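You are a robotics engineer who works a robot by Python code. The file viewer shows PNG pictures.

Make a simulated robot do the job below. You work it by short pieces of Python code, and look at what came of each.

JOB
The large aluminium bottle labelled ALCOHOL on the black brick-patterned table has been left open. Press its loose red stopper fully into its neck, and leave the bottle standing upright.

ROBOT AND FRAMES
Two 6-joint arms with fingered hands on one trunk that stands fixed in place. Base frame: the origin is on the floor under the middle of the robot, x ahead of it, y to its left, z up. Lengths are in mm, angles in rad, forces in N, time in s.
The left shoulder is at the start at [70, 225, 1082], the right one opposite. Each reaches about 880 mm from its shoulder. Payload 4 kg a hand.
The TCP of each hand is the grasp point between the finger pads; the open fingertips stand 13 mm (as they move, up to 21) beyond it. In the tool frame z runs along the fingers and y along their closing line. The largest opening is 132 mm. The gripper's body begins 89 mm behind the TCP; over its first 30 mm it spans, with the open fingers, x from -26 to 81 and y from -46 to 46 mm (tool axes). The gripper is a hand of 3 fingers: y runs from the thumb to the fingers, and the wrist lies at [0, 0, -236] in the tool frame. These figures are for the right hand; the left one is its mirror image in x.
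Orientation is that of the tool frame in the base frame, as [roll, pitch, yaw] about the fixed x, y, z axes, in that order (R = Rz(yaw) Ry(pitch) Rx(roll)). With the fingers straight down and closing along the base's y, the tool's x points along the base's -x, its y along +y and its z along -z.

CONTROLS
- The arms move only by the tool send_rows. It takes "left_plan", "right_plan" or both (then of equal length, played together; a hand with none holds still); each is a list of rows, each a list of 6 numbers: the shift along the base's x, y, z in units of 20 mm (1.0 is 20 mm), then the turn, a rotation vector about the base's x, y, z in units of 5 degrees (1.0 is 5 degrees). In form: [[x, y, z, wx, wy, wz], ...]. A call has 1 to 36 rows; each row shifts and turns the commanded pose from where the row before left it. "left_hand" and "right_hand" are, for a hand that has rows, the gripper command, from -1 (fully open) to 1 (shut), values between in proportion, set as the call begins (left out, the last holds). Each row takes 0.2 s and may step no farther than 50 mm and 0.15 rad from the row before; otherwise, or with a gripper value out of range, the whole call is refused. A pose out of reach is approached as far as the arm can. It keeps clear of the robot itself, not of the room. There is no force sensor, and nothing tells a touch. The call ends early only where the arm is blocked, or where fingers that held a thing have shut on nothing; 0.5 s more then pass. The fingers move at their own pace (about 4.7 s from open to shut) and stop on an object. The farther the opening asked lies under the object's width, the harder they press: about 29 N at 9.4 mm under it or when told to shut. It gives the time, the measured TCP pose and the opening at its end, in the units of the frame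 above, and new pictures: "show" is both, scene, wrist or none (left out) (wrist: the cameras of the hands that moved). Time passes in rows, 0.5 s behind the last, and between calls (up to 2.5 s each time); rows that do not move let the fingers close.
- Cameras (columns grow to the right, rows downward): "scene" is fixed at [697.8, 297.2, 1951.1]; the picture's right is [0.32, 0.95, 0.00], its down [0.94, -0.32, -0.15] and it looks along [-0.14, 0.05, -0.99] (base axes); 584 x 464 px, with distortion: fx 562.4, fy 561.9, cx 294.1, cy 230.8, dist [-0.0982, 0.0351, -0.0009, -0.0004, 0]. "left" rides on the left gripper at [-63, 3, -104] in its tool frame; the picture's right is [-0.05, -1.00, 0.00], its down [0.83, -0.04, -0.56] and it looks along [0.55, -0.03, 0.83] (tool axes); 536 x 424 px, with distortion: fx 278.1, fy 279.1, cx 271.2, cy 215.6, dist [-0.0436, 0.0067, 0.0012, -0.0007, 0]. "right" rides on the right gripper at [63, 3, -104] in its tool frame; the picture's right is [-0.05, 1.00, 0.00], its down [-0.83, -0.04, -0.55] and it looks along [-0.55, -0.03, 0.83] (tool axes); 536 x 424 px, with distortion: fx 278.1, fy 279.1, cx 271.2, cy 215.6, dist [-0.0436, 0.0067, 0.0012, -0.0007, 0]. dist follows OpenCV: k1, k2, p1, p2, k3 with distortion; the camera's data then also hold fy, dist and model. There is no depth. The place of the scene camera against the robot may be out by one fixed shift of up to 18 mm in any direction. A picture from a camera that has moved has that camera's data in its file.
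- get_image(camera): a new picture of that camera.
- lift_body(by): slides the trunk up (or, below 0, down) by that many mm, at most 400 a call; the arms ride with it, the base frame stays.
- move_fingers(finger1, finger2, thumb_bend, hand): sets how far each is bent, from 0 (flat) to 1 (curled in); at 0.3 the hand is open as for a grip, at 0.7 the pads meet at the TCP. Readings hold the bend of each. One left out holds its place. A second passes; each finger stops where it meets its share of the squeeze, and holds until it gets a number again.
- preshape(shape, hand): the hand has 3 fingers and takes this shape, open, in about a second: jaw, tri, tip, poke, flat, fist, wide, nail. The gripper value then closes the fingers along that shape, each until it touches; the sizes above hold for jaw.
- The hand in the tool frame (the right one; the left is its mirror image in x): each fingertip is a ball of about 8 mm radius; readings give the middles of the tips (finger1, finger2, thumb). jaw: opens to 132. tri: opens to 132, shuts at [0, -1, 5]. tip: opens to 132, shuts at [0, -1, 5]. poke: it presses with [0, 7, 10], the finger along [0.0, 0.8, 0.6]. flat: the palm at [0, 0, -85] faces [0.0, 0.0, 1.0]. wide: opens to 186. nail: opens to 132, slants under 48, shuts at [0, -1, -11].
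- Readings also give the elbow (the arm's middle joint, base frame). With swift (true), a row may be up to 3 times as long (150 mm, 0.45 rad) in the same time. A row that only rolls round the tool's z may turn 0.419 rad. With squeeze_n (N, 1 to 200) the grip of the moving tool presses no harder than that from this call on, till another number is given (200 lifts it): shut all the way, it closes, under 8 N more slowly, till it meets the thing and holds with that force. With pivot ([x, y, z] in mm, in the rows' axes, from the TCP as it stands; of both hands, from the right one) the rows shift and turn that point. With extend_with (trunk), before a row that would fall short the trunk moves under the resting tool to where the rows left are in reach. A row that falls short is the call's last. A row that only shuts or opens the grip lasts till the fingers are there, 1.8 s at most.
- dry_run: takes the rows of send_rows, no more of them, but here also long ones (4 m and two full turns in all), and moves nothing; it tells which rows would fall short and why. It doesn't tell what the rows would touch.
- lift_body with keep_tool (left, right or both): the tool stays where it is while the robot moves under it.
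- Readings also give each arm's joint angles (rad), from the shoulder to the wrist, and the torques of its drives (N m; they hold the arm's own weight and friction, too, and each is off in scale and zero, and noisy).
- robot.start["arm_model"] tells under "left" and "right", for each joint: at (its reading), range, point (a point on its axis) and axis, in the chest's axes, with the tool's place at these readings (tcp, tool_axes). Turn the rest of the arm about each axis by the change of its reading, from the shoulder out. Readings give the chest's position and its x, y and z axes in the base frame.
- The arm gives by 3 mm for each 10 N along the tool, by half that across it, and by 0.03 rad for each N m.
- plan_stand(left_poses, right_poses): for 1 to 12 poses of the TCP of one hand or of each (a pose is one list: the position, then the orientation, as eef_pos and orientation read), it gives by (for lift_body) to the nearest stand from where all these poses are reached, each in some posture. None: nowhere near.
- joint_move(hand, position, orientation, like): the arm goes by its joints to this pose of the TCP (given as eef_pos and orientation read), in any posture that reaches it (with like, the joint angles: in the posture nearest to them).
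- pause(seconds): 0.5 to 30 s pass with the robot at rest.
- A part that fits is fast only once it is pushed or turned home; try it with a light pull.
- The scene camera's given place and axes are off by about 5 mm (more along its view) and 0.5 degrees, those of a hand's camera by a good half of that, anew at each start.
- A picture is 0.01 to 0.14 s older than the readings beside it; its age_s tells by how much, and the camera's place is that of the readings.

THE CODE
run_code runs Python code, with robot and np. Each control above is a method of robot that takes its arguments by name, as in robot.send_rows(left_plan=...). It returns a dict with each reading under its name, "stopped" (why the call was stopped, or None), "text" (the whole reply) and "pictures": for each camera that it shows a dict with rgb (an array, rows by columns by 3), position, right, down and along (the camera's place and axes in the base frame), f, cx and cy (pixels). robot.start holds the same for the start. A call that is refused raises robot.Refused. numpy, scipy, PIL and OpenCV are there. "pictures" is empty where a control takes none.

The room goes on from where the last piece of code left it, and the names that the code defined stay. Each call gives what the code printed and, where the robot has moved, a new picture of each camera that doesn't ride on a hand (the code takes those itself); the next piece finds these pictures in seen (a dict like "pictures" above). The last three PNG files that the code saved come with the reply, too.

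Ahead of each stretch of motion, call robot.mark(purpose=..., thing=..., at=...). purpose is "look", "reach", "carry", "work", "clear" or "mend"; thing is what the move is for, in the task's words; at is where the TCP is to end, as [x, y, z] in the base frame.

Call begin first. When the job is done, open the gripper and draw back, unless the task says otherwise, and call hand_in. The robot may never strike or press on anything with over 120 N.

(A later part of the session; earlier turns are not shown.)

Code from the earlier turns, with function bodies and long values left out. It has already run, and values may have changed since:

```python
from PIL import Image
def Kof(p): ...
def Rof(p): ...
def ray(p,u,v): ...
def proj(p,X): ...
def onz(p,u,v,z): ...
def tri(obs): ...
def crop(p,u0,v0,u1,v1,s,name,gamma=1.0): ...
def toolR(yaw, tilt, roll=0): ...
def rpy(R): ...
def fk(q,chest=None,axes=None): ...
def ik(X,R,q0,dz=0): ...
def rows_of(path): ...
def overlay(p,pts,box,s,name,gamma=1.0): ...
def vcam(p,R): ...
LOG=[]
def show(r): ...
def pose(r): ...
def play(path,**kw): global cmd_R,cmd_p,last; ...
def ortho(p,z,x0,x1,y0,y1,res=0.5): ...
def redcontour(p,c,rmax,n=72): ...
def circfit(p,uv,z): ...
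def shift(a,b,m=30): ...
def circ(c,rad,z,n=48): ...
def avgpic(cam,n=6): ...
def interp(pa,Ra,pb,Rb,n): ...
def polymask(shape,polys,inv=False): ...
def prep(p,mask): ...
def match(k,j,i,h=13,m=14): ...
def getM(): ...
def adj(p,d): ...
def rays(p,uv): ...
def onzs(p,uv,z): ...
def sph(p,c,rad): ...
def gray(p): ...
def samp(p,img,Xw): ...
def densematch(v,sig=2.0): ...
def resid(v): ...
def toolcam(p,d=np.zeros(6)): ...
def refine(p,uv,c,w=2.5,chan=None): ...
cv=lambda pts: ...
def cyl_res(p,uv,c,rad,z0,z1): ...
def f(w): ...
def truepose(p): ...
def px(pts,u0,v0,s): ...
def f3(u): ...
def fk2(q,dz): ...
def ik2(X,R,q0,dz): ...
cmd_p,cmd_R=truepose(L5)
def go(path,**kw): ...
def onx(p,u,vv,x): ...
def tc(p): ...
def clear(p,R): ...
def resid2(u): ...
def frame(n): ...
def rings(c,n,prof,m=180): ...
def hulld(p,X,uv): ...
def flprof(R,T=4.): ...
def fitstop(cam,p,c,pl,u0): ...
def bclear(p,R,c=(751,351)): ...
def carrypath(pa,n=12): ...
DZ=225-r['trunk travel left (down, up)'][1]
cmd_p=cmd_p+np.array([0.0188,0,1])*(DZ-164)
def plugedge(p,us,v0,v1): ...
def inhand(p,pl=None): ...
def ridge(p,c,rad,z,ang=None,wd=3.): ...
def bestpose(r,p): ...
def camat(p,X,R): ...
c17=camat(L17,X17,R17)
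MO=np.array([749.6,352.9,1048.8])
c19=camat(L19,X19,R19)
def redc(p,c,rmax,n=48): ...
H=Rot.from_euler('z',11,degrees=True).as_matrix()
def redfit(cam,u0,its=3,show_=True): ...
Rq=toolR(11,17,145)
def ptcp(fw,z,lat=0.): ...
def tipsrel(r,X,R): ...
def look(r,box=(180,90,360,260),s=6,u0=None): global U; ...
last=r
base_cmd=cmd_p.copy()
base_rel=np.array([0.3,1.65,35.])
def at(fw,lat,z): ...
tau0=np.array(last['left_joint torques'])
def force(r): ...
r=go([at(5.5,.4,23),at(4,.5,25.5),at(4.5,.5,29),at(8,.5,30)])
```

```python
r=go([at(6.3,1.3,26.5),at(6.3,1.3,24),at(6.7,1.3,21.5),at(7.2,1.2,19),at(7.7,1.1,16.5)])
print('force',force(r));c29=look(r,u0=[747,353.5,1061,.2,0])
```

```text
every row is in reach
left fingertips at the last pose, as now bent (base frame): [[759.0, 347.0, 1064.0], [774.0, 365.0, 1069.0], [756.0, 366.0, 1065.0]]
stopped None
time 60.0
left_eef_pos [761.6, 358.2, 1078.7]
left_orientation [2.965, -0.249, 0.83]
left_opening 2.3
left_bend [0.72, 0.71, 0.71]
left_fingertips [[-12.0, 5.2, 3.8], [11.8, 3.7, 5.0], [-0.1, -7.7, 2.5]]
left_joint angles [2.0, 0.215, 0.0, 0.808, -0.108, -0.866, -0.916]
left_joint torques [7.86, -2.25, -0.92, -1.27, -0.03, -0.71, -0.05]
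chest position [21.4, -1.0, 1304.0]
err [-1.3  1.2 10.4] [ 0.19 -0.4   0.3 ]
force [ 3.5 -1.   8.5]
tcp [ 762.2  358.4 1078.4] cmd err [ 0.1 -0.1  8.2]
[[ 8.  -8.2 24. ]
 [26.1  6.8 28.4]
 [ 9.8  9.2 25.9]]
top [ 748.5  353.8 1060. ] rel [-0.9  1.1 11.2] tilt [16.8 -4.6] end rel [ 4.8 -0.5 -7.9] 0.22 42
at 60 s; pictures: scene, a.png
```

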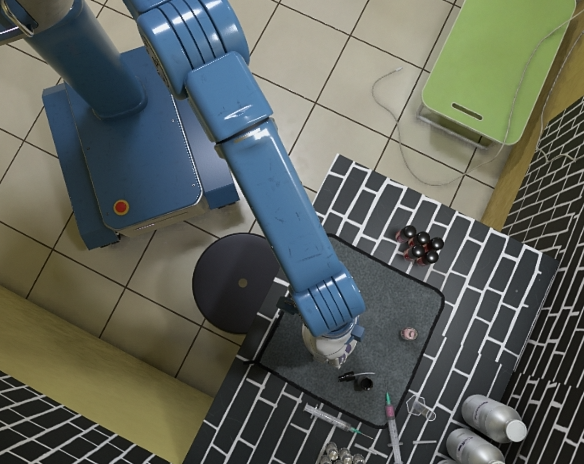

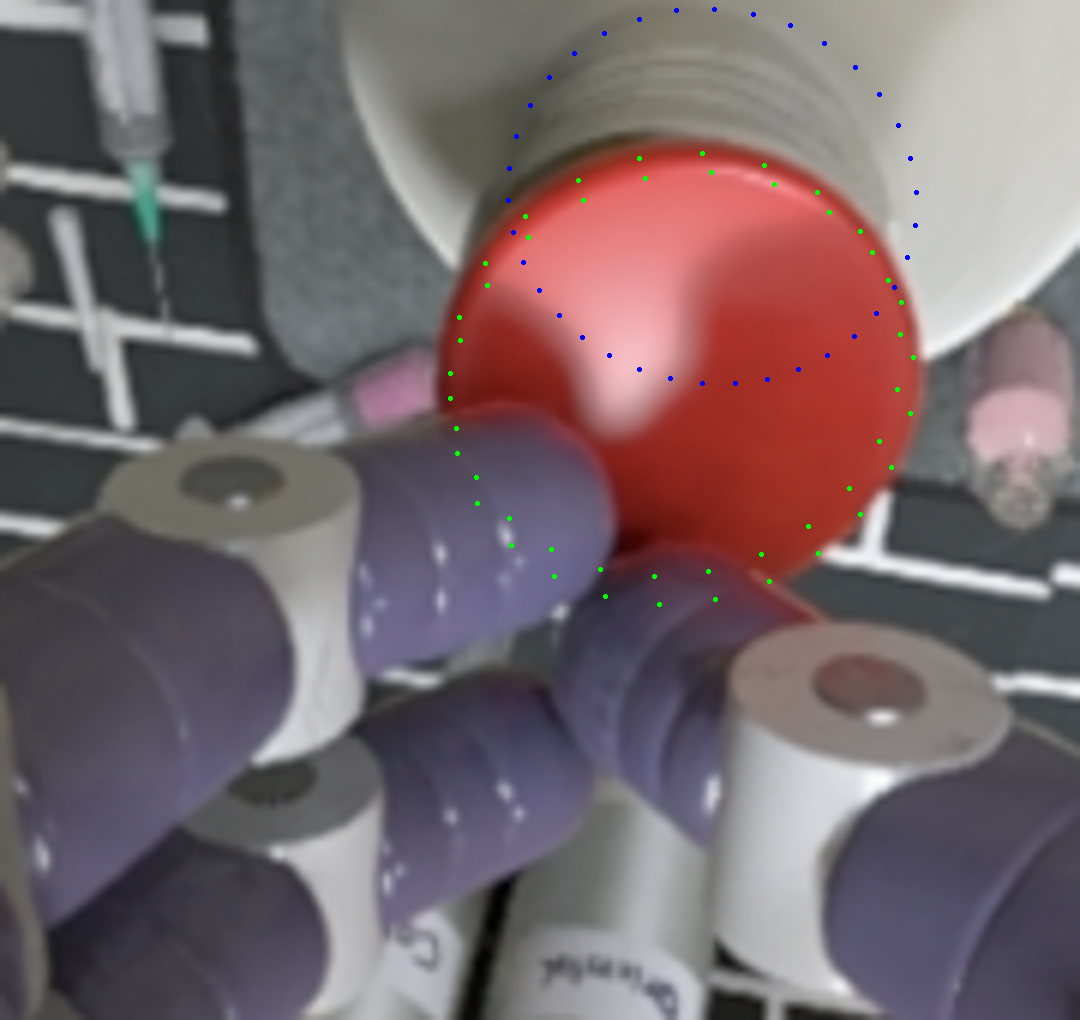

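```python
r=go([at(5.2,1.1,15.5),at(4.6,1.1,12.5),at(4.1,1.1,9.5),at(3.6,1.1,6.5),at(3.2,1.1,4)])
print('force',force(r));c30=look(r,u0=[747,353.5,1059,.2,0])
```

```text
every row is in reach
left fingertips at the last pose, as now bent (base frame): [[754.0, 346.0, 1052.0], [769.0, 364.0, 1056.0], [752.0, 364.0, 1053.0]]
stopped None
time 61.4
left_eef_pos [758.5, 357.7, 1076.8]
left_orientation [2.961, -0.252, 0.829]
left_opening 1.7
left_bend [0.72, 0.71, 0.72]
left_fingertips [[-11.9, 7.2, 3.0], [11.8, 3.7, 5.0], [0.1, -6.6, 2.3]]
left_joint angles [2.002, 0.22, 0.0, 0.827, -0.106, -0.843, -0.918]
left_joint torques [2.43, -2.7, -0.88, 2.09, -0.07, -1.0, 0.0]
chest position [20.3, -1.8, 1304.7]
err [ 0.1  1.6 21. ] [ 0.16 -0.68  0.19]
force [ 3.2  0.6 17. ]
tcp [ 759.7  358.8 1075.1] cmd err [ 2.1  1.2 17.3]
[[ 6.7 -8.9 21.8]
 [23.8  7.7 25.1]
 [ 8.2  9.3 23. ]]
top [ 752.7  355.1 1061.2] rel [ 3.5  1.5 12.4] tilt [18.5 -4.4] end rel [ 9.8  0.  -6.5] 0.21 34
at 61 s; pictures: scene, a.png
```

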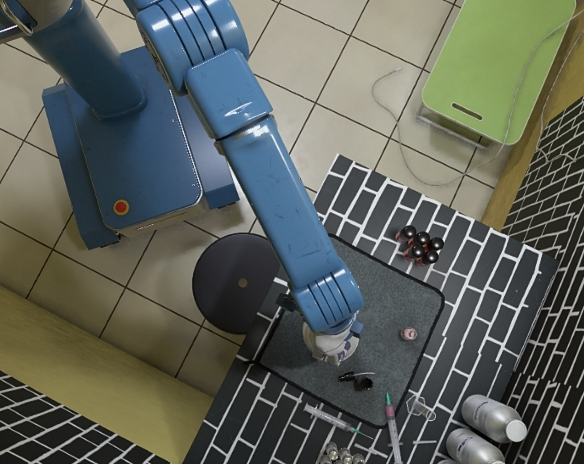

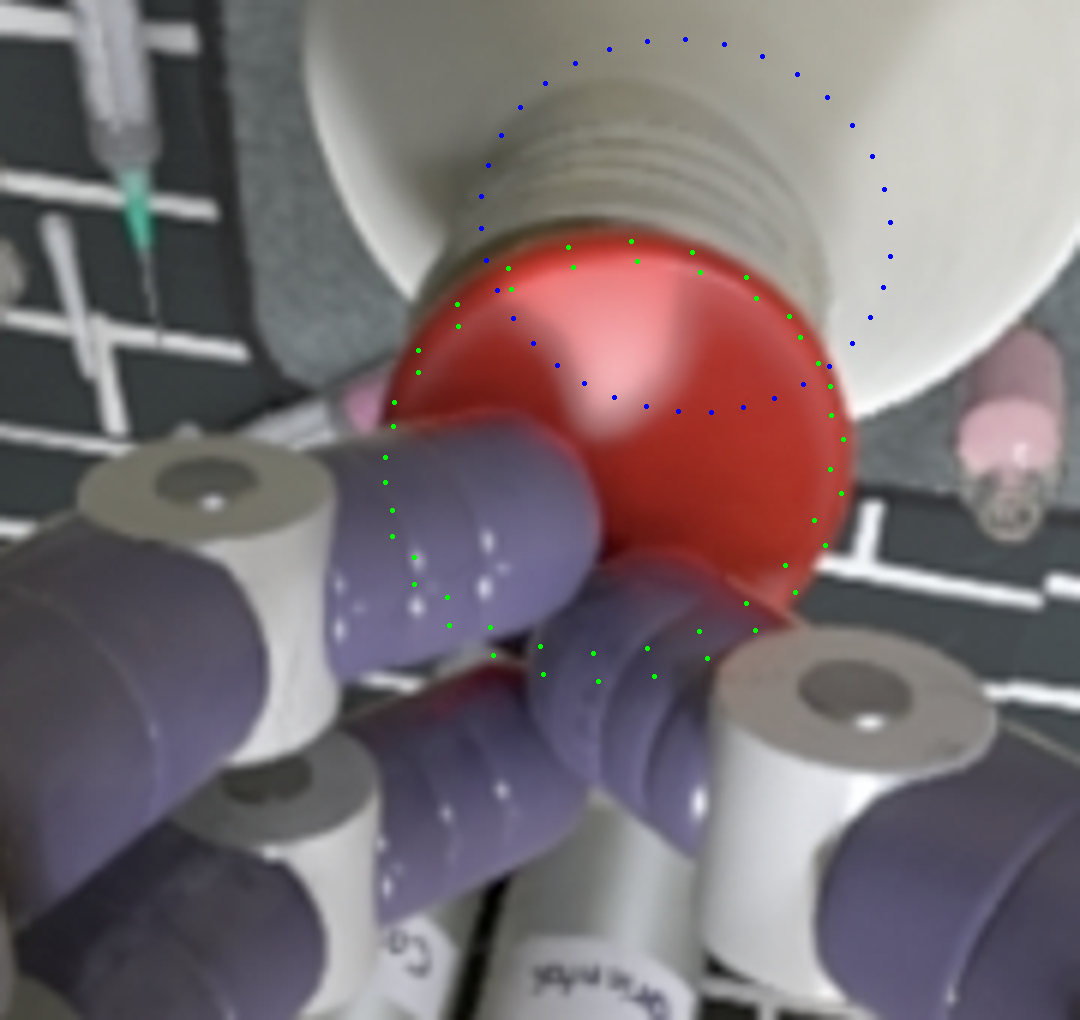

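```python
p=robot.get_image(camera='left')['pictures']['left'];crop(p,180,90,360,260,5,'b.png',0.8)
robot.mark(purpose='mend',thing='red stopper',at=[752,357,1088])
r=go([at(4,1.1,9),at(5,1.1,14),at(5,1.1,18),at(3,1.1,20),at(0.5,1.1,21.5),at(-1.5,1.1,23),at(-2,1.1,25),at(-2,1.1,28),at(-2,1.1,33)])
print('force',force(r));c31=look(r,u0=[746,353.5,1062,.3,0])
```

```text
every row is in reach
left fingertips at the last pose, as now bent (base frame): [[749.0, 345.0, 1082.0], [764.0, 363.0, 1085.0], [748.0, 362.0, 1084.0]]
stopped None
time 64.2
left_eef_pos [751.5, 357.7, 1087.8]
left_orientation [2.971, -0.242, 0.826]
left_opening 4.4
left_bend [0.71, 0.71, 0.69]
left_fingertips [[-12.1, 6.1, 4.2], [11.8, 3.7, 5.0], [-0.5, -8.7, 4.5]]
left_joint angles [2.07, 0.22, 0.0, 0.911, -0.136, -0.836, -0.899]
left_joint torques [14.49, -2.95, -0.96, -5.79, -0.11, 0.43, 0.04]
chest position [24.7, -0.6, 1303.9]
err [-1.8  2.6  3. ] [0.12 0.12 0.16]
force [ 0.5 -0.8 -0.6]
tcp [ 751.6  357.4 1087.4] cmd err [-1.   0.7  0.6]
[[-2.1 -7.9 32.6]
 [15.5  7.8 37.2]
 [-1.1 10.8 32.7]]
top [ 747.1  355.6 1062.1] rel [-1.9  3.1 13.3] tilt [19.  -5.2] end rel [ 4.6  1.3 -5.5] 0.18 38
at 64 s; pictures: scene, b.png, a.png
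```

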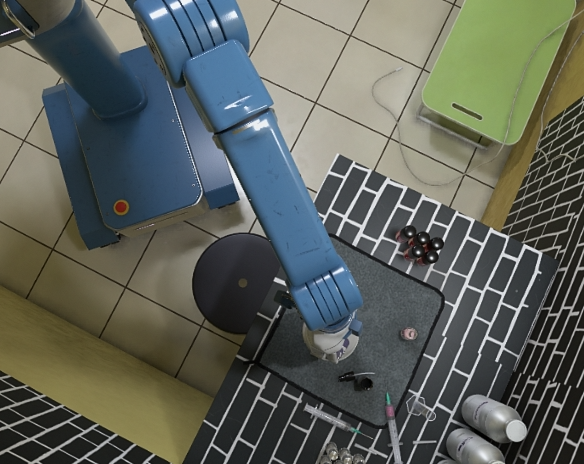

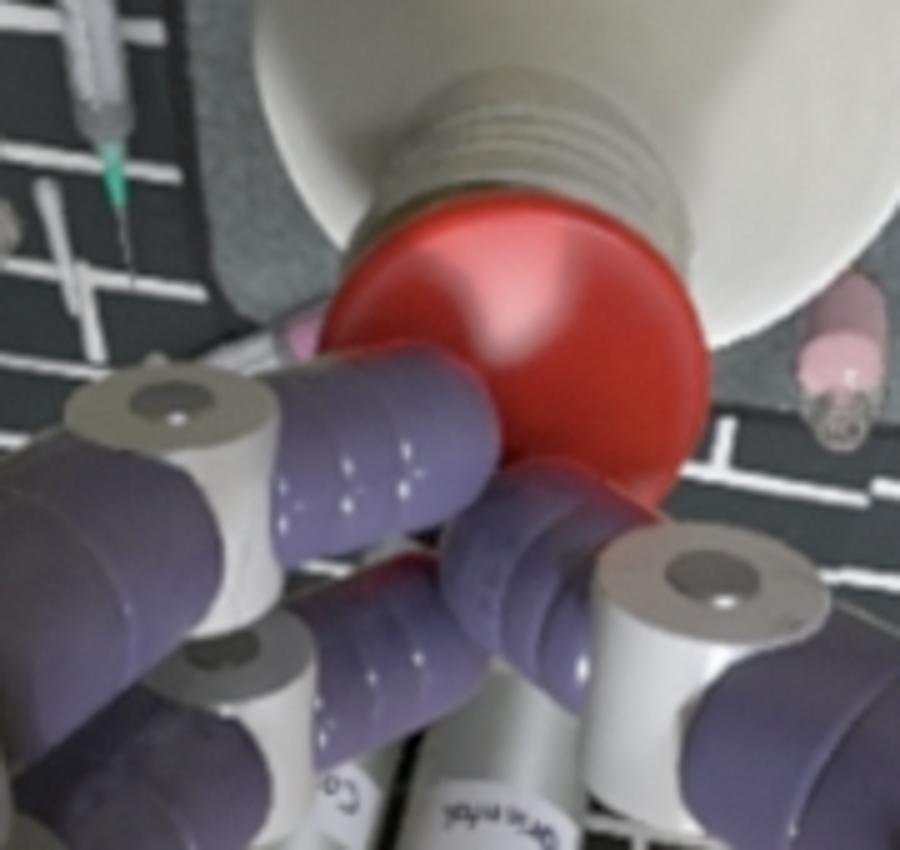

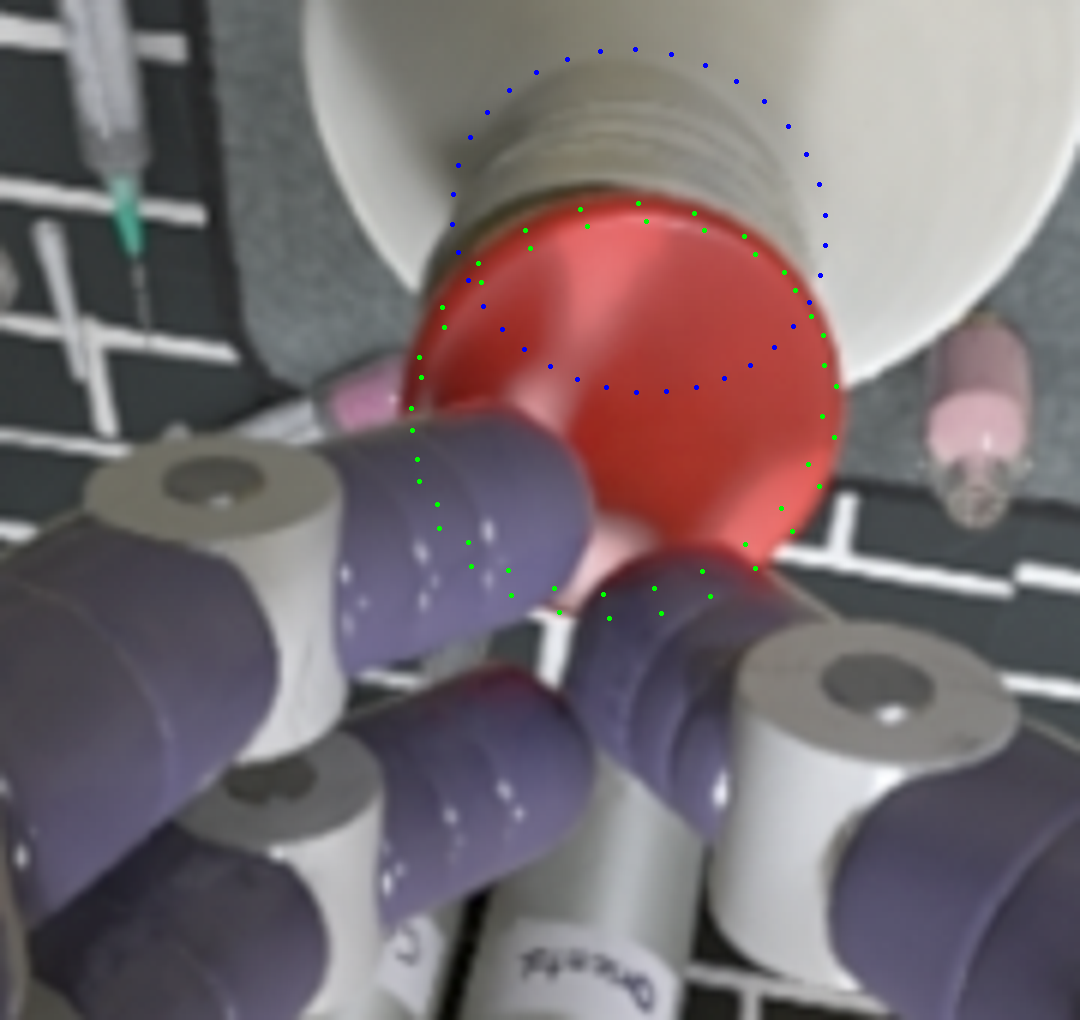

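```python
MO0=MO.copy();MO=MO0+H@np.array([2.2,1.4,0])
Rt=toolR(11,14,100);th_t=np.array([-0.5,-36,4.])
az=np.radians(170);def_th=lambda rr,z: MO+H@np.array([rr*np.cos(az),rr*np.sin(az),z])
pt=def_th(35,-3)-Rt@th_t;print(((pt-MO)@H).round(1),((pt+np.array([[-12,35,5],[12,35,5]])@Rt.T-MO)@H).round(1))
OFF=np.array([-1.4,2.0,2.2])
ph=pt+[0,0,30]-OFF;print(ph,cmd_p);assert np.linalg.norm(ph-cmd_p)<15
pth=interp(cmd_p,cmd_R,ph,Rt,9)+[(ph-[0,0,z],Rt) for z in (2,10,19,26,30)]
robot.mark(purpose='mend',thing='red stopper',at=[float(x) for x in pt.round()])
r=go(pth,left_hand=0.18)
c32=look(r,box=(150,110,400,290),s=4,u0=[747,355.5,1062,.33,0])
```

```text
[-1.   0.3  9.5] [[ 31.7 -17.6  12.5]
 [ 35.7   6.1  13.5]]
[ 751.8973692   352.82535603 1086.07906366] [ 753.33185594  355.12101845 1084.79886092]
every row is in reach
left fingertips at the last pose, as now bent (base frame): [[757.0, 343.0, 1054.0], [755.0, 367.0, 1054.0], [742.0, 355.0, 1051.0]]
stopped None
time 68.1
left_eef_pos [749.9, 354.9, 1057.5]
left_orientation [2.906, -0.046, 1.594]
left_opening 53.7
left_bend [0.54, 0.54, 0.54]
left_fingertips [[-11.9, 34.9, 5.2], [11.9, 34.6, 5.6], [0.2, -35.7, 3.2]]
left_joint angles [1.97, 0.209, 0.0, 0.803, -0.103, -0.904, -0.133]
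left_joint torques [14.14, -2.58, -0.94, -6.01, -0.03, 0.2, 0.0]
chest position [24.7, -0.5, 1303.9]
err [-2.   2.1  1.4] [0.22 0.3  0.05]
tcp [ 750.2  354.5 1057.4] cmd err [-0.3 -0.3 -0.9]
[[ 31.4 -17.7  11. ]
 [ 35.2   5.8  11.7]
 [-34.6   6.5  -2.8]]
top [ 746.4  355.5 1062.8] rel [-4.8  1.8 14. ] tilt [18.6 -8.1] end rel [ 1.5 -1.1 -4.8] 0.55 62
at 68 s; pictures: scene, a.png
```

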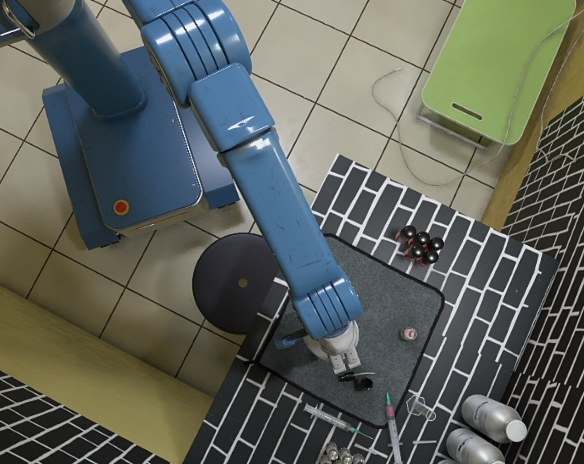

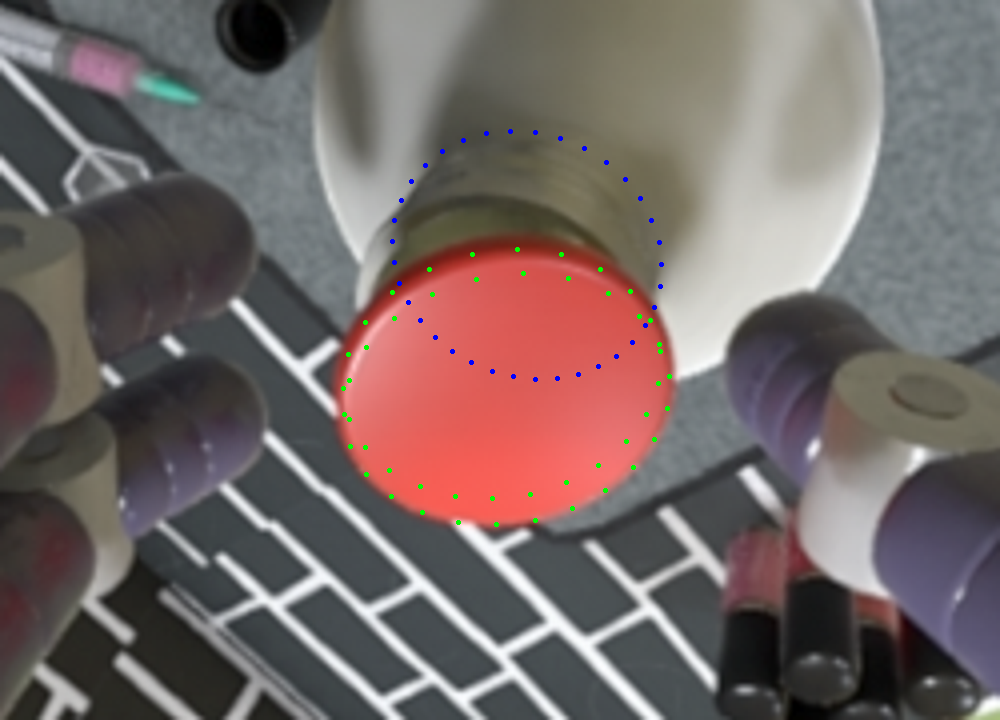

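```python
X,R=bestpose(last,c32);th=X+R@np.array(last['left_fingertips'][2])
overlay(c32,[(circ(MO,15.5,MO[2],48),'cyan'),(circ(MO,18.3,MO[2]-1,48),'blue'),(sph(c32,th,8.5),'lime')],(220,130,370,250),7,'a.png',0.7)
crop(c32,220,130,370,250,7,'b.png',0.6)
overlay(c17,[(circ(MO0,15.5,MO[2],48),'cyan'),(circ(MO0,18.3,MO[2]-1,48),'blue')],(205,110,355,230),7,'c.png',0.7)
```

```text
at 68 s; pictures: a.png, b.png, c.png
```

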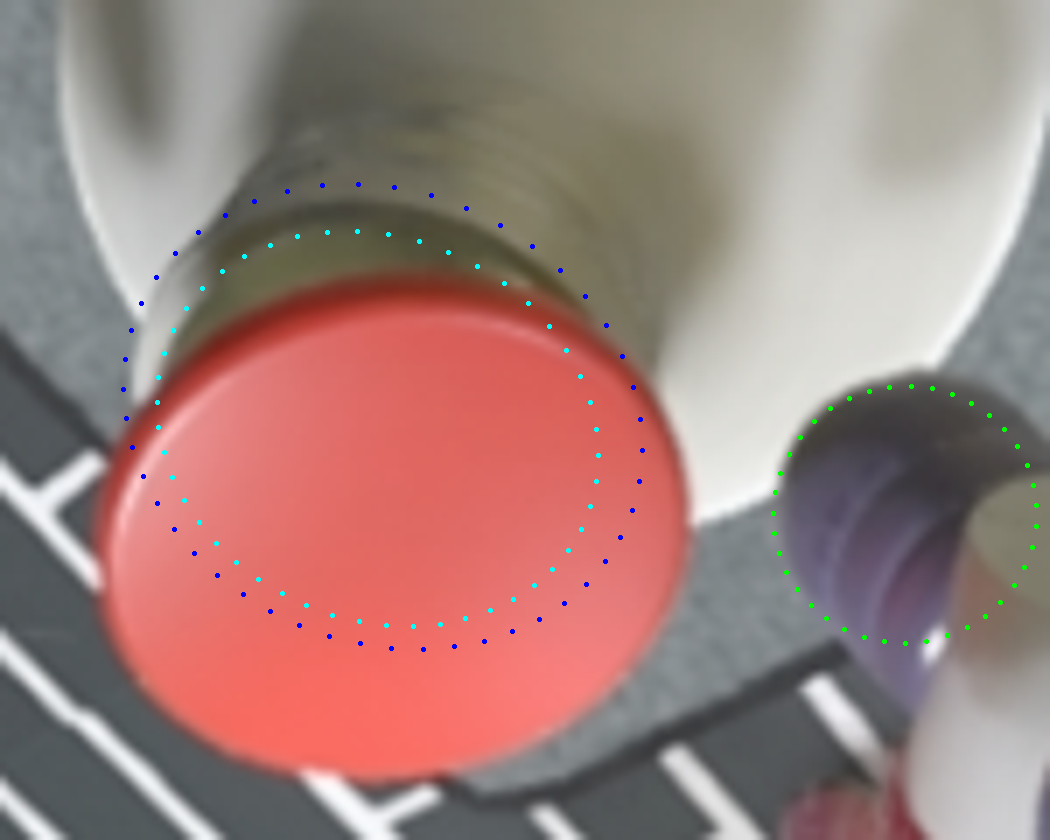

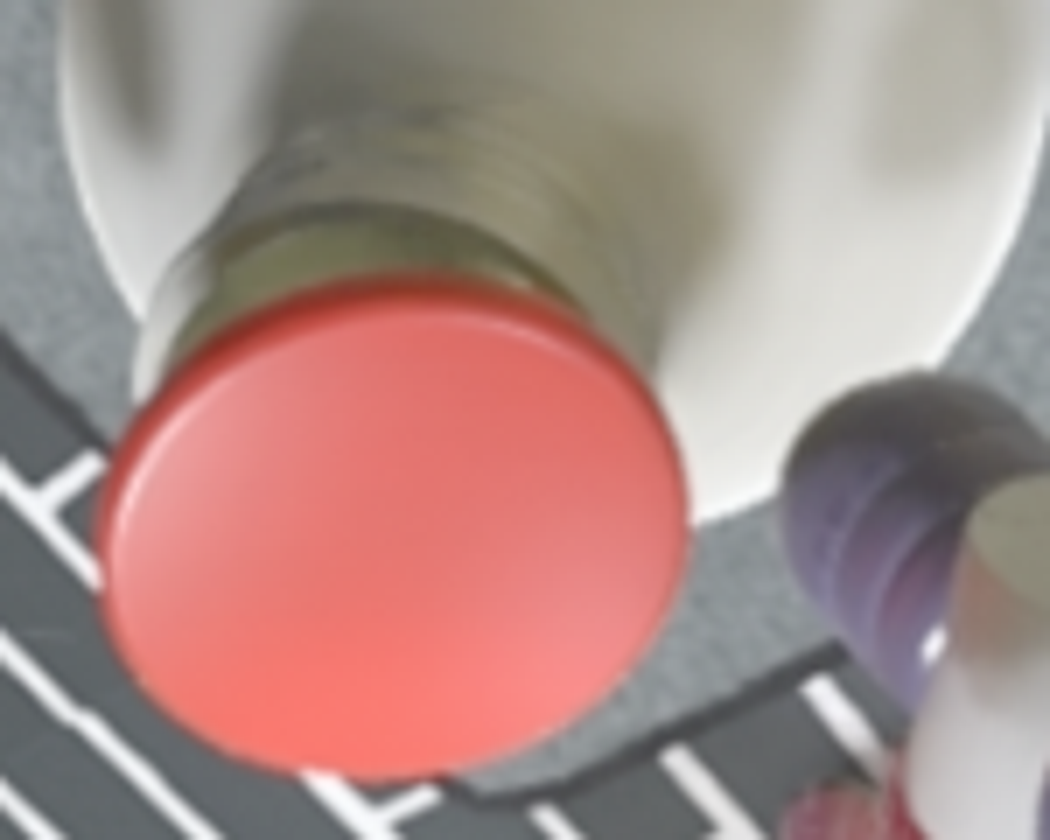

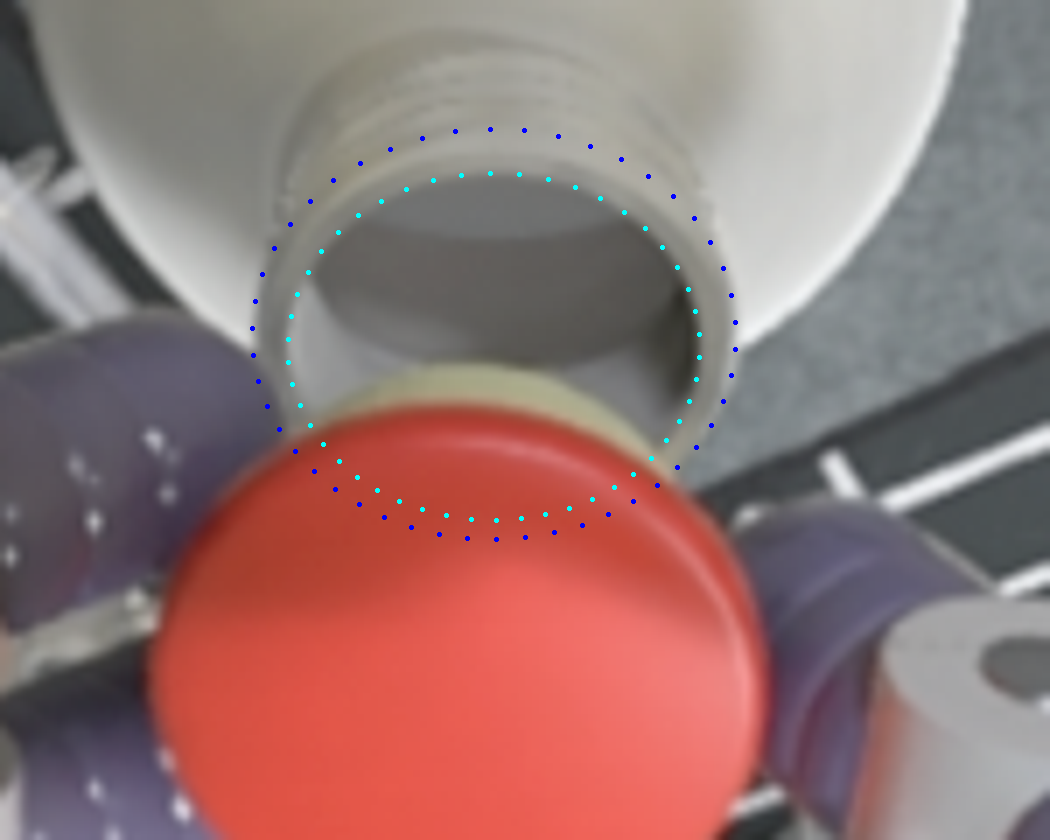

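```python
pa=cmd_p.copy();dh=H@np.array([1.6,-0.9,0])
r=go([(pa+dh*a+[0,0,z],Rt) for a,z in ((.5,0),(1,0),(1,0),(1,1.5),(1,3),(1,4.5),(1,6),(1,7))],left_hand=0.393)
c33=look(r,box=(200,110,370,260),s=6,u0=[748,354.5,1061,.15,0])
```

```text
every row is in reach
left fingertips at the last pose, as now bent (base frame): [[787.0, 343.0, 1067.0], [787.0, 367.0, 1068.0], [718.0, 354.0, 1052.0]]
stopped None
time 71.0
left_eef_pos [752.2, 353.9, 1063.7]
left_orientation [2.914, -0.048, 1.592]
left_opening 39.2
left_bend [0.58, 0.58, 0.58]
left_fingertips [[-11.9, 27.4, 5.0], [12.1, 27.6, 4.4], [0.1, -29.3, 3.2]]
left_joint angles [1.97, 0.206, 0.0, 0.78, -0.103, -0.932, -0.133]
left_joint torques [14.29, -2.58, -1.03, -6.28, -0.02, 0.29, -0.02]
chest position [24.7, -0.6, 1303.9]
err [-1.4  1.7  0.6] [ 0.33  0.76 -0.04]
tcp [ 751.6  353.8 1064. ] cmd err [-0.6 -0.5 -1.2]
[[ 25.4 -17.4  16. ]
 [ 29.5   6.2  17.8]
 [-27.4   4.3   5.5]]
top [ 751.2  355.  1054.6] rel [-0.2  0.4  5.8] tilt [ 0.2 -1.6] end rel [ -0.2  -0.2 -14.2] 0.35 61
at 71 s; pictures: scene, a.png
```

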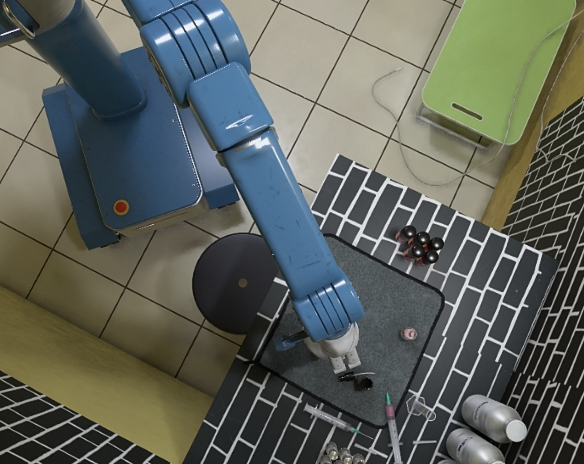

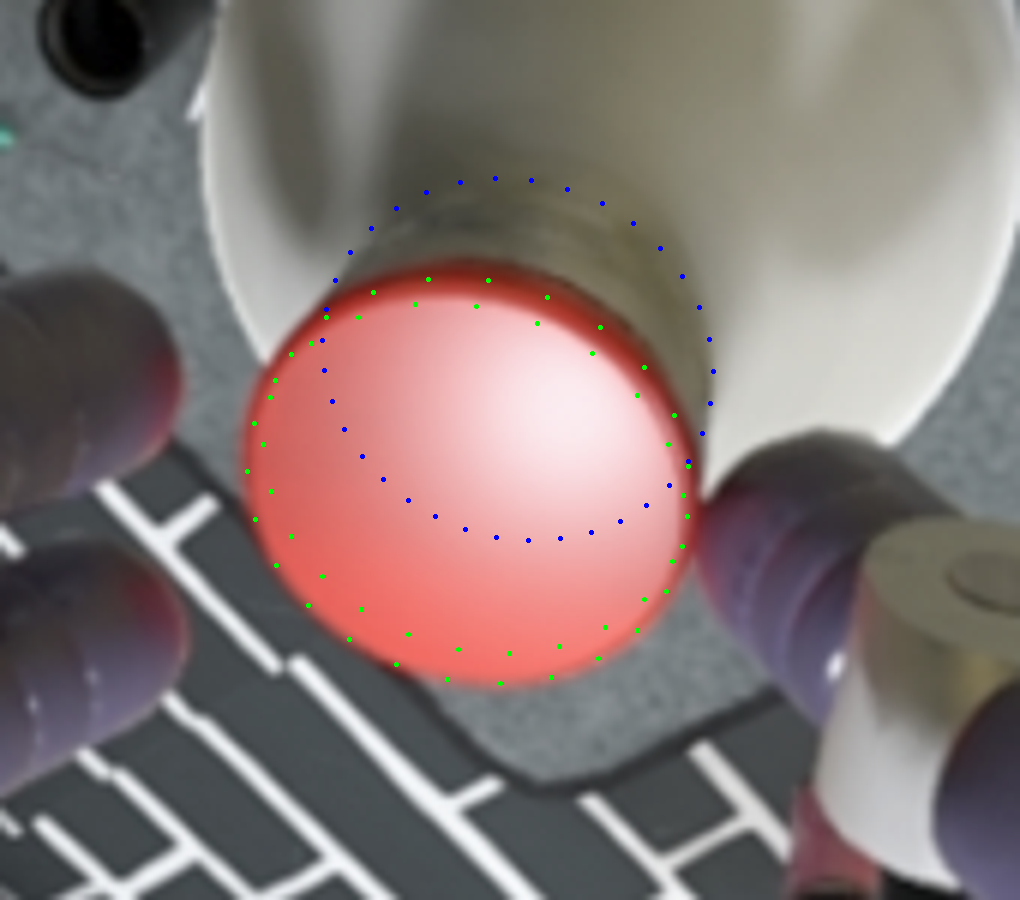

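```python
MO=MO+H@np.array([-0.6,-0.4,0]);m_t=np.array([-6.2,-0.8,4.2]);Rq=toolR(11,15,145)
robot.mark(purpose='work',thing='red stopper',at=[float(x) for x in ptcp(0,12.5).round()])
pa=cmd_p.copy();bk=H@np.array([-2.5,0,0])
r=go([(pa+bk+[0,0,1.5],Rt),(pa+bk+[0,0,9],Rt),(pa+bk+[0,0,15],Rt)])
pb=ptcp(0,25)-OFF;print(pb,cmd_p);assert np.linalg.norm(pb-cmd_p)<15
r=go(interp(cmd_p,cmd_R,pb,Rq,8),left_hand=1)
c34=look(r,u0=[751,355,1055,0,0])
```

```text
every row is in reach
left fingertips at the last pose, as now bent (base frame): [[778.0, 342.0, 1081.0], [777.0, 366.0, 1082.0], [722.0, 353.0, 1069.0]]
stopped None
time 72.1
left_eef_pos [748.5, 352.2, 1080.2]
left_orientation [2.907, -0.05, 1.593]
left_opening 38.8
left_bend [0.58, 0.58, 0.58]
left_fingertips [[-11.9, 27.4, 5.0], [12.1, 27.6, 4.4], [0.1, -29.3, 3.2]]
left_joint angles [2.016, 0.208, 0.0, 0.819, -0.115, -0.934, -0.124]
left_joint torques [14.41, -2.65, -0.86, -6.29, -0.12, 0.26, 0.07]
chest position [24.8, -0.6, 1303.9]
err [-2.7  0.4  2.1] [ 0.45  0.36 -0.  ]
[ 756.00985771  355.84768102 1077.0901258 ] [ 751.18563283  351.77016347 1078.07906366]
every row is in reach
left fingertips at the last pose, as now bent (base frame): [[767.0, 330.0, 1075.0], [783.0, 347.0, 1081.0], [735.0, 378.0, 1071.0]]
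stopped None
time 74.1
left_eef_pos [755.6, 357.1, 1078.7]
left_orientation [2.992, -0.215, 0.816]
left_opening 0.0
left_bend [0.72, 0.72, 0.7]
left_fingertips [[-12.2, 4.2, 3.2], [11.8, 3.9, 4.4], [0.4, -1.1, 1.6]]
left_joint angles [2.011, 0.216, 0.0, 0.813, -0.108, -0.909, -0.923]
left_joint torques [14.09, -3.05, -0.95, -6.07, -0.06, 0.33, 0.1]
chest position [24.6, -0.4, 1303.9]
err [-0.4  1.3  1.6] [ 0.17  0.07 -0.15]
tcp [ 754.7  357.6 1079.2] cmd err [ 0.1 -0.3 -0.1]
[[-2.2 -7.8 25.3]
 [16.9  6.2 29.3]
 [ 4.4  3.7 28.8]]
top [ 752.4  354.8 1055.6] rel [1.5 0.3 6.8] tilt [-0.4  0.5] end rel [  1.3   0.5 -13.2] 0.23 41
at 74 s; pictures: scene, a.png
```

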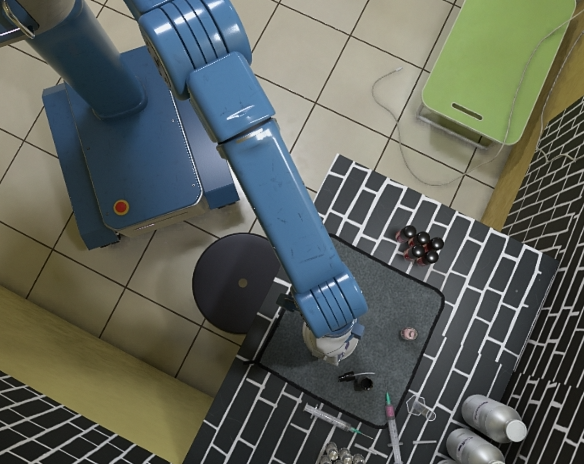

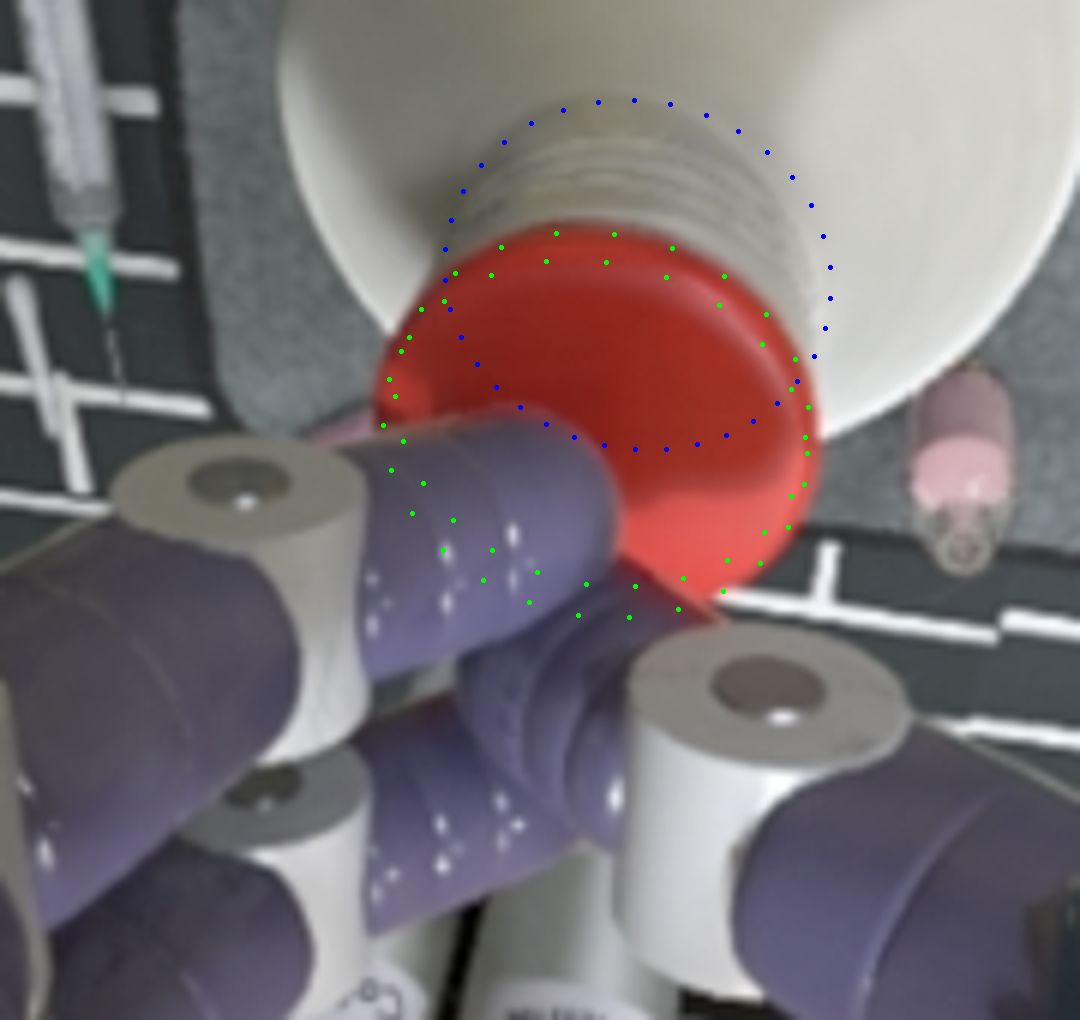

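```python
base_cmd=cmd_p.copy();base_rel=np.array([-2.2,-7.8,25.3]);tau0=np.array(last['left_joint torques'])
def pz(z): return at(0.3-0.15*max(0,14-z),-1.5-0.04*max(0,14-z),z)
r=go([at(-.5,-3.5,22),pz(18),pz(14.5),pz(11),pz(7),pz(3),pz(-1),pz(-5),pz(-9)])
print('force',force(r));c35=look(r,u0=[752,354.8,1054,0,0])
```

```text
every row is in reach
left fingertips at the last pose, as now bent (base frame): [[748.0, 351.0, 1038.0], [764.0, 368.0, 1044.0], [752.0, 362.0, 1042.0]]
stopped None
time 76.4
left_eef_pos [751.3, 358.6, 1064.5]
left_orientation [2.981, -0.223, 0.823]
left_opening 0.0
left_bend [0.75, 0.73, 0.74]
left_fingertips [[-11.9, 0.2, -2.0], [12.1, 1.9, 3.3], [0.3, 2.3, -1.3]]
left_joint angles [1.977, 0.225, 0.0, 0.812, -0.099, -0.871, -0.93]
left_joint torques [-4.1, -0.51, -0.96, 7.39, -0.38, -3.05, -0.17]
chest position [19.4, -1.9, 1303.7]
err [-2.8 -2.3 21.7] [ 0.08 -0.7   0.12]
force [12.2 -1.7 23.7]
tcp [ 752.2  360.2 1062.9] cmd err [-0.4 -2.8 17.9]
[[-7.4 -1.4 13.4]
 [13.9 11.  13.8]
 [ 3.5  3.9 15.7]]
top [ 736.8  350.9 1069.2] rel [-14.5  -0.5  20.4] tilt [ 5.2 29.4] end rel [-12.7   9.3   3. ] 0.36 20
at 76 s; pictures: scene, a.png
```

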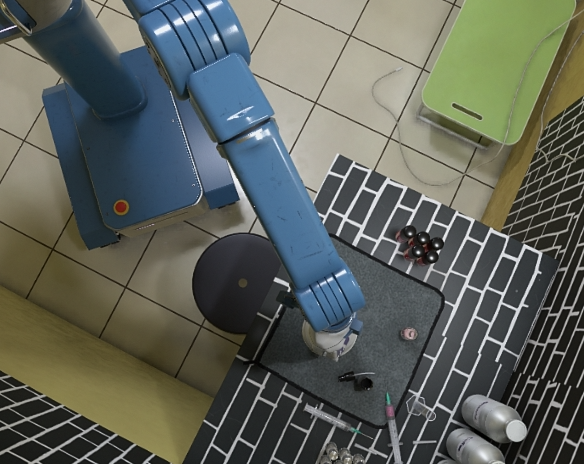

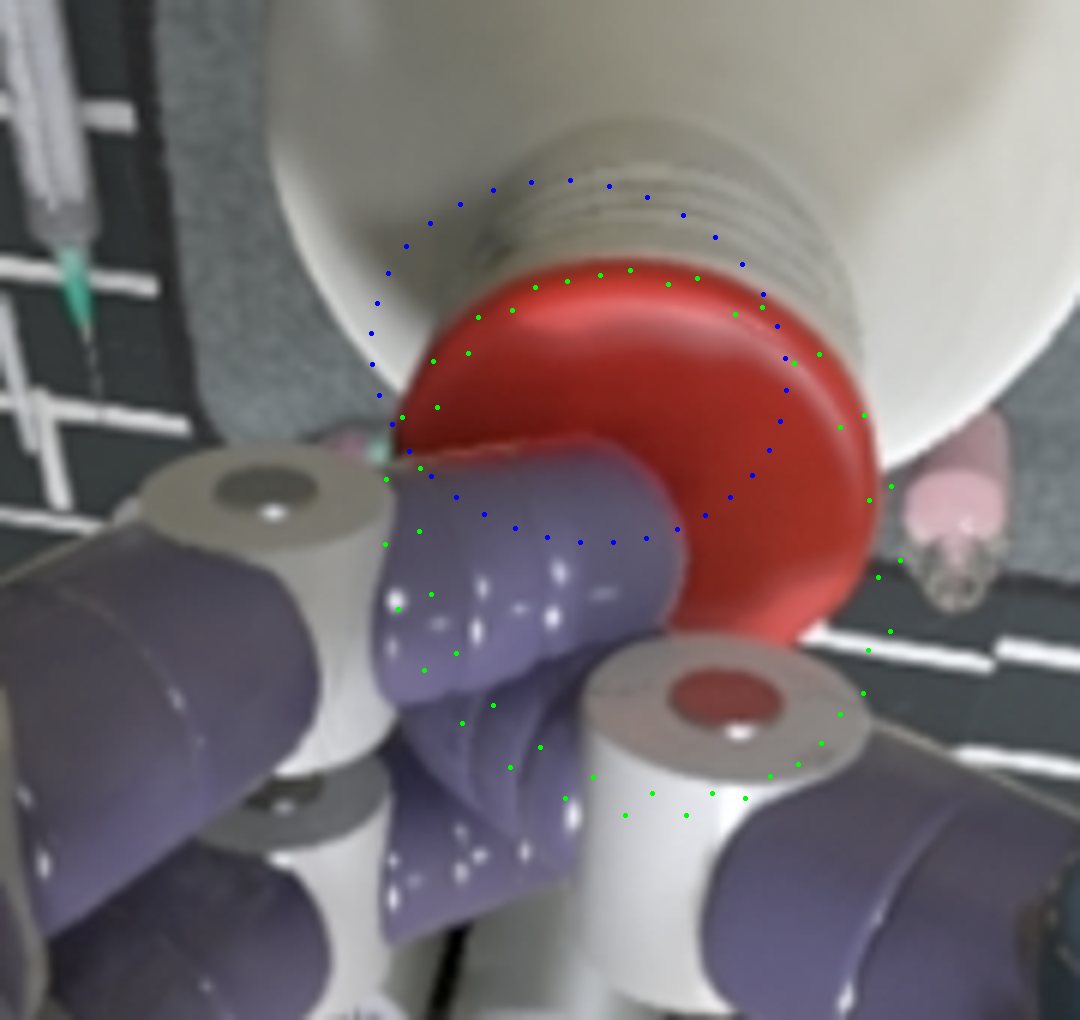

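```python
import matplotlib
```

```text
Traceback (most recent call last):
  File "code66", line 2, in <module>
    import matplotlib
ModuleNotFoundError: No module named 'matplotlib'
at 76 s; pictures: none, as the robot has not moved
```

```python
def unwrap(cam,c,rad=18.3):
    d=cam['position'][:2]-c[:2];a0=np.arctan2(d[1],d[0]);A,Z=np.meshgrid(a0+np.radians(np.linspace(-75,75,240)),MO[2]+np.arange(10,-26,-.05))
    W=np.dstack([c[0]+rad*np.cos(A),c[1]+rad*np.sin(A),Z]);im=samp(cam,cam['rgb'],W).astype(float)
    m=im[300:500,80:160].mean();im=np.clip((im-m)*3+128,0,255).astype(np.uint8)
    for z in range(-25,10,5): im[int((10-z)/.05),:12]=255
    return im
c35c=MO+H@np.array([-7.3,1,0])
Image.fromarray(np.hstack([unwrap(c17,MO0),unwrap(c19,MO0),unwrap(c34,MO+H@[1,0,0]),unwrap(c35,c35c)])).save('a.png')
```

```text
at 76 s; pictures: a.png
```

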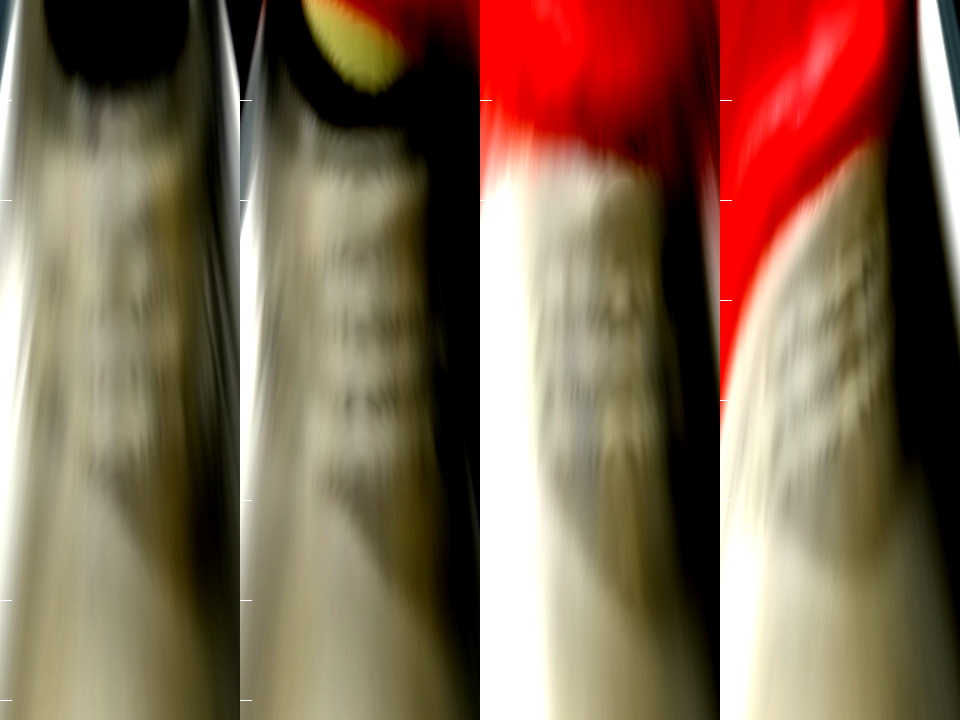

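```python
Rs=toolR(11,14,90);c_t=np.array([-0.5,2.2,3.3])
pth=[pz(z) for z in (-4,1,6,10,14,18)]+[at(0.3,-1.5,23)]
pb=MO+H@np.array([1,0.3,24])-Rs@c_t-OFF;print(pb,pth[-1][0]);assert np.linalg.norm(pb-pth[-1][0])<20
pth+=interp(*pth[-1],pb,Rs,8)
r=go(pth)
c36=look(r,u0=[751.5,354.8,1055.5,0,0])
```

```text
[ 750.32966897  352.6033909  1073.26974773] [ 757.261829    362.50895477 1074.7901258 ]
every row is in reach
left fingertips at the last pose, as now bent (base frame): [[750.0, 342.0, 1077.0], [748.0, 367.0, 1072.0], [751.0, 355.0, 1076.0]]
stopped None
time 79.8
left_eef_pos [748.9, 354.8, 1073.6]
left_orientation [2.907, -0.008, 1.77]
left_opening 5.2
left_bend [0.68, 0.7, 0.66]
left_fingertips [[-11.2, 9.5, 6.3], [11.4, 5.6, 5.8], [-0.2, -12.1, 1.8]]
left_joint angles [2.009, 0.209, 0.0, 0.822, -0.115, -0.925, 0.054]
left_joint torques [14.8, -3.68, -0.93, -5.81, -0.13, 0.34, -0.01]
chest position [26.0, 0.1, 1303.6]
err [-1.4  2.2  0.3] [0.34 0.64 0.42]
tcp [ 748.3  354.3 1074.3] cmd err [-0.6 -0.3 -1.1]
[[  8.2 -10.5  21.5]
 [  4.1  12.1  21.3]
 [-14.    0.4  20.9]]
top [ 748.5  351.6 1057.1] rel [-3.  -2.1  8.3] tilt [-4.  -3.9] end rel [ -4.4  -3.5 -11.6] 0.7 29
at 80 s; pictures: scene, a.png
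```

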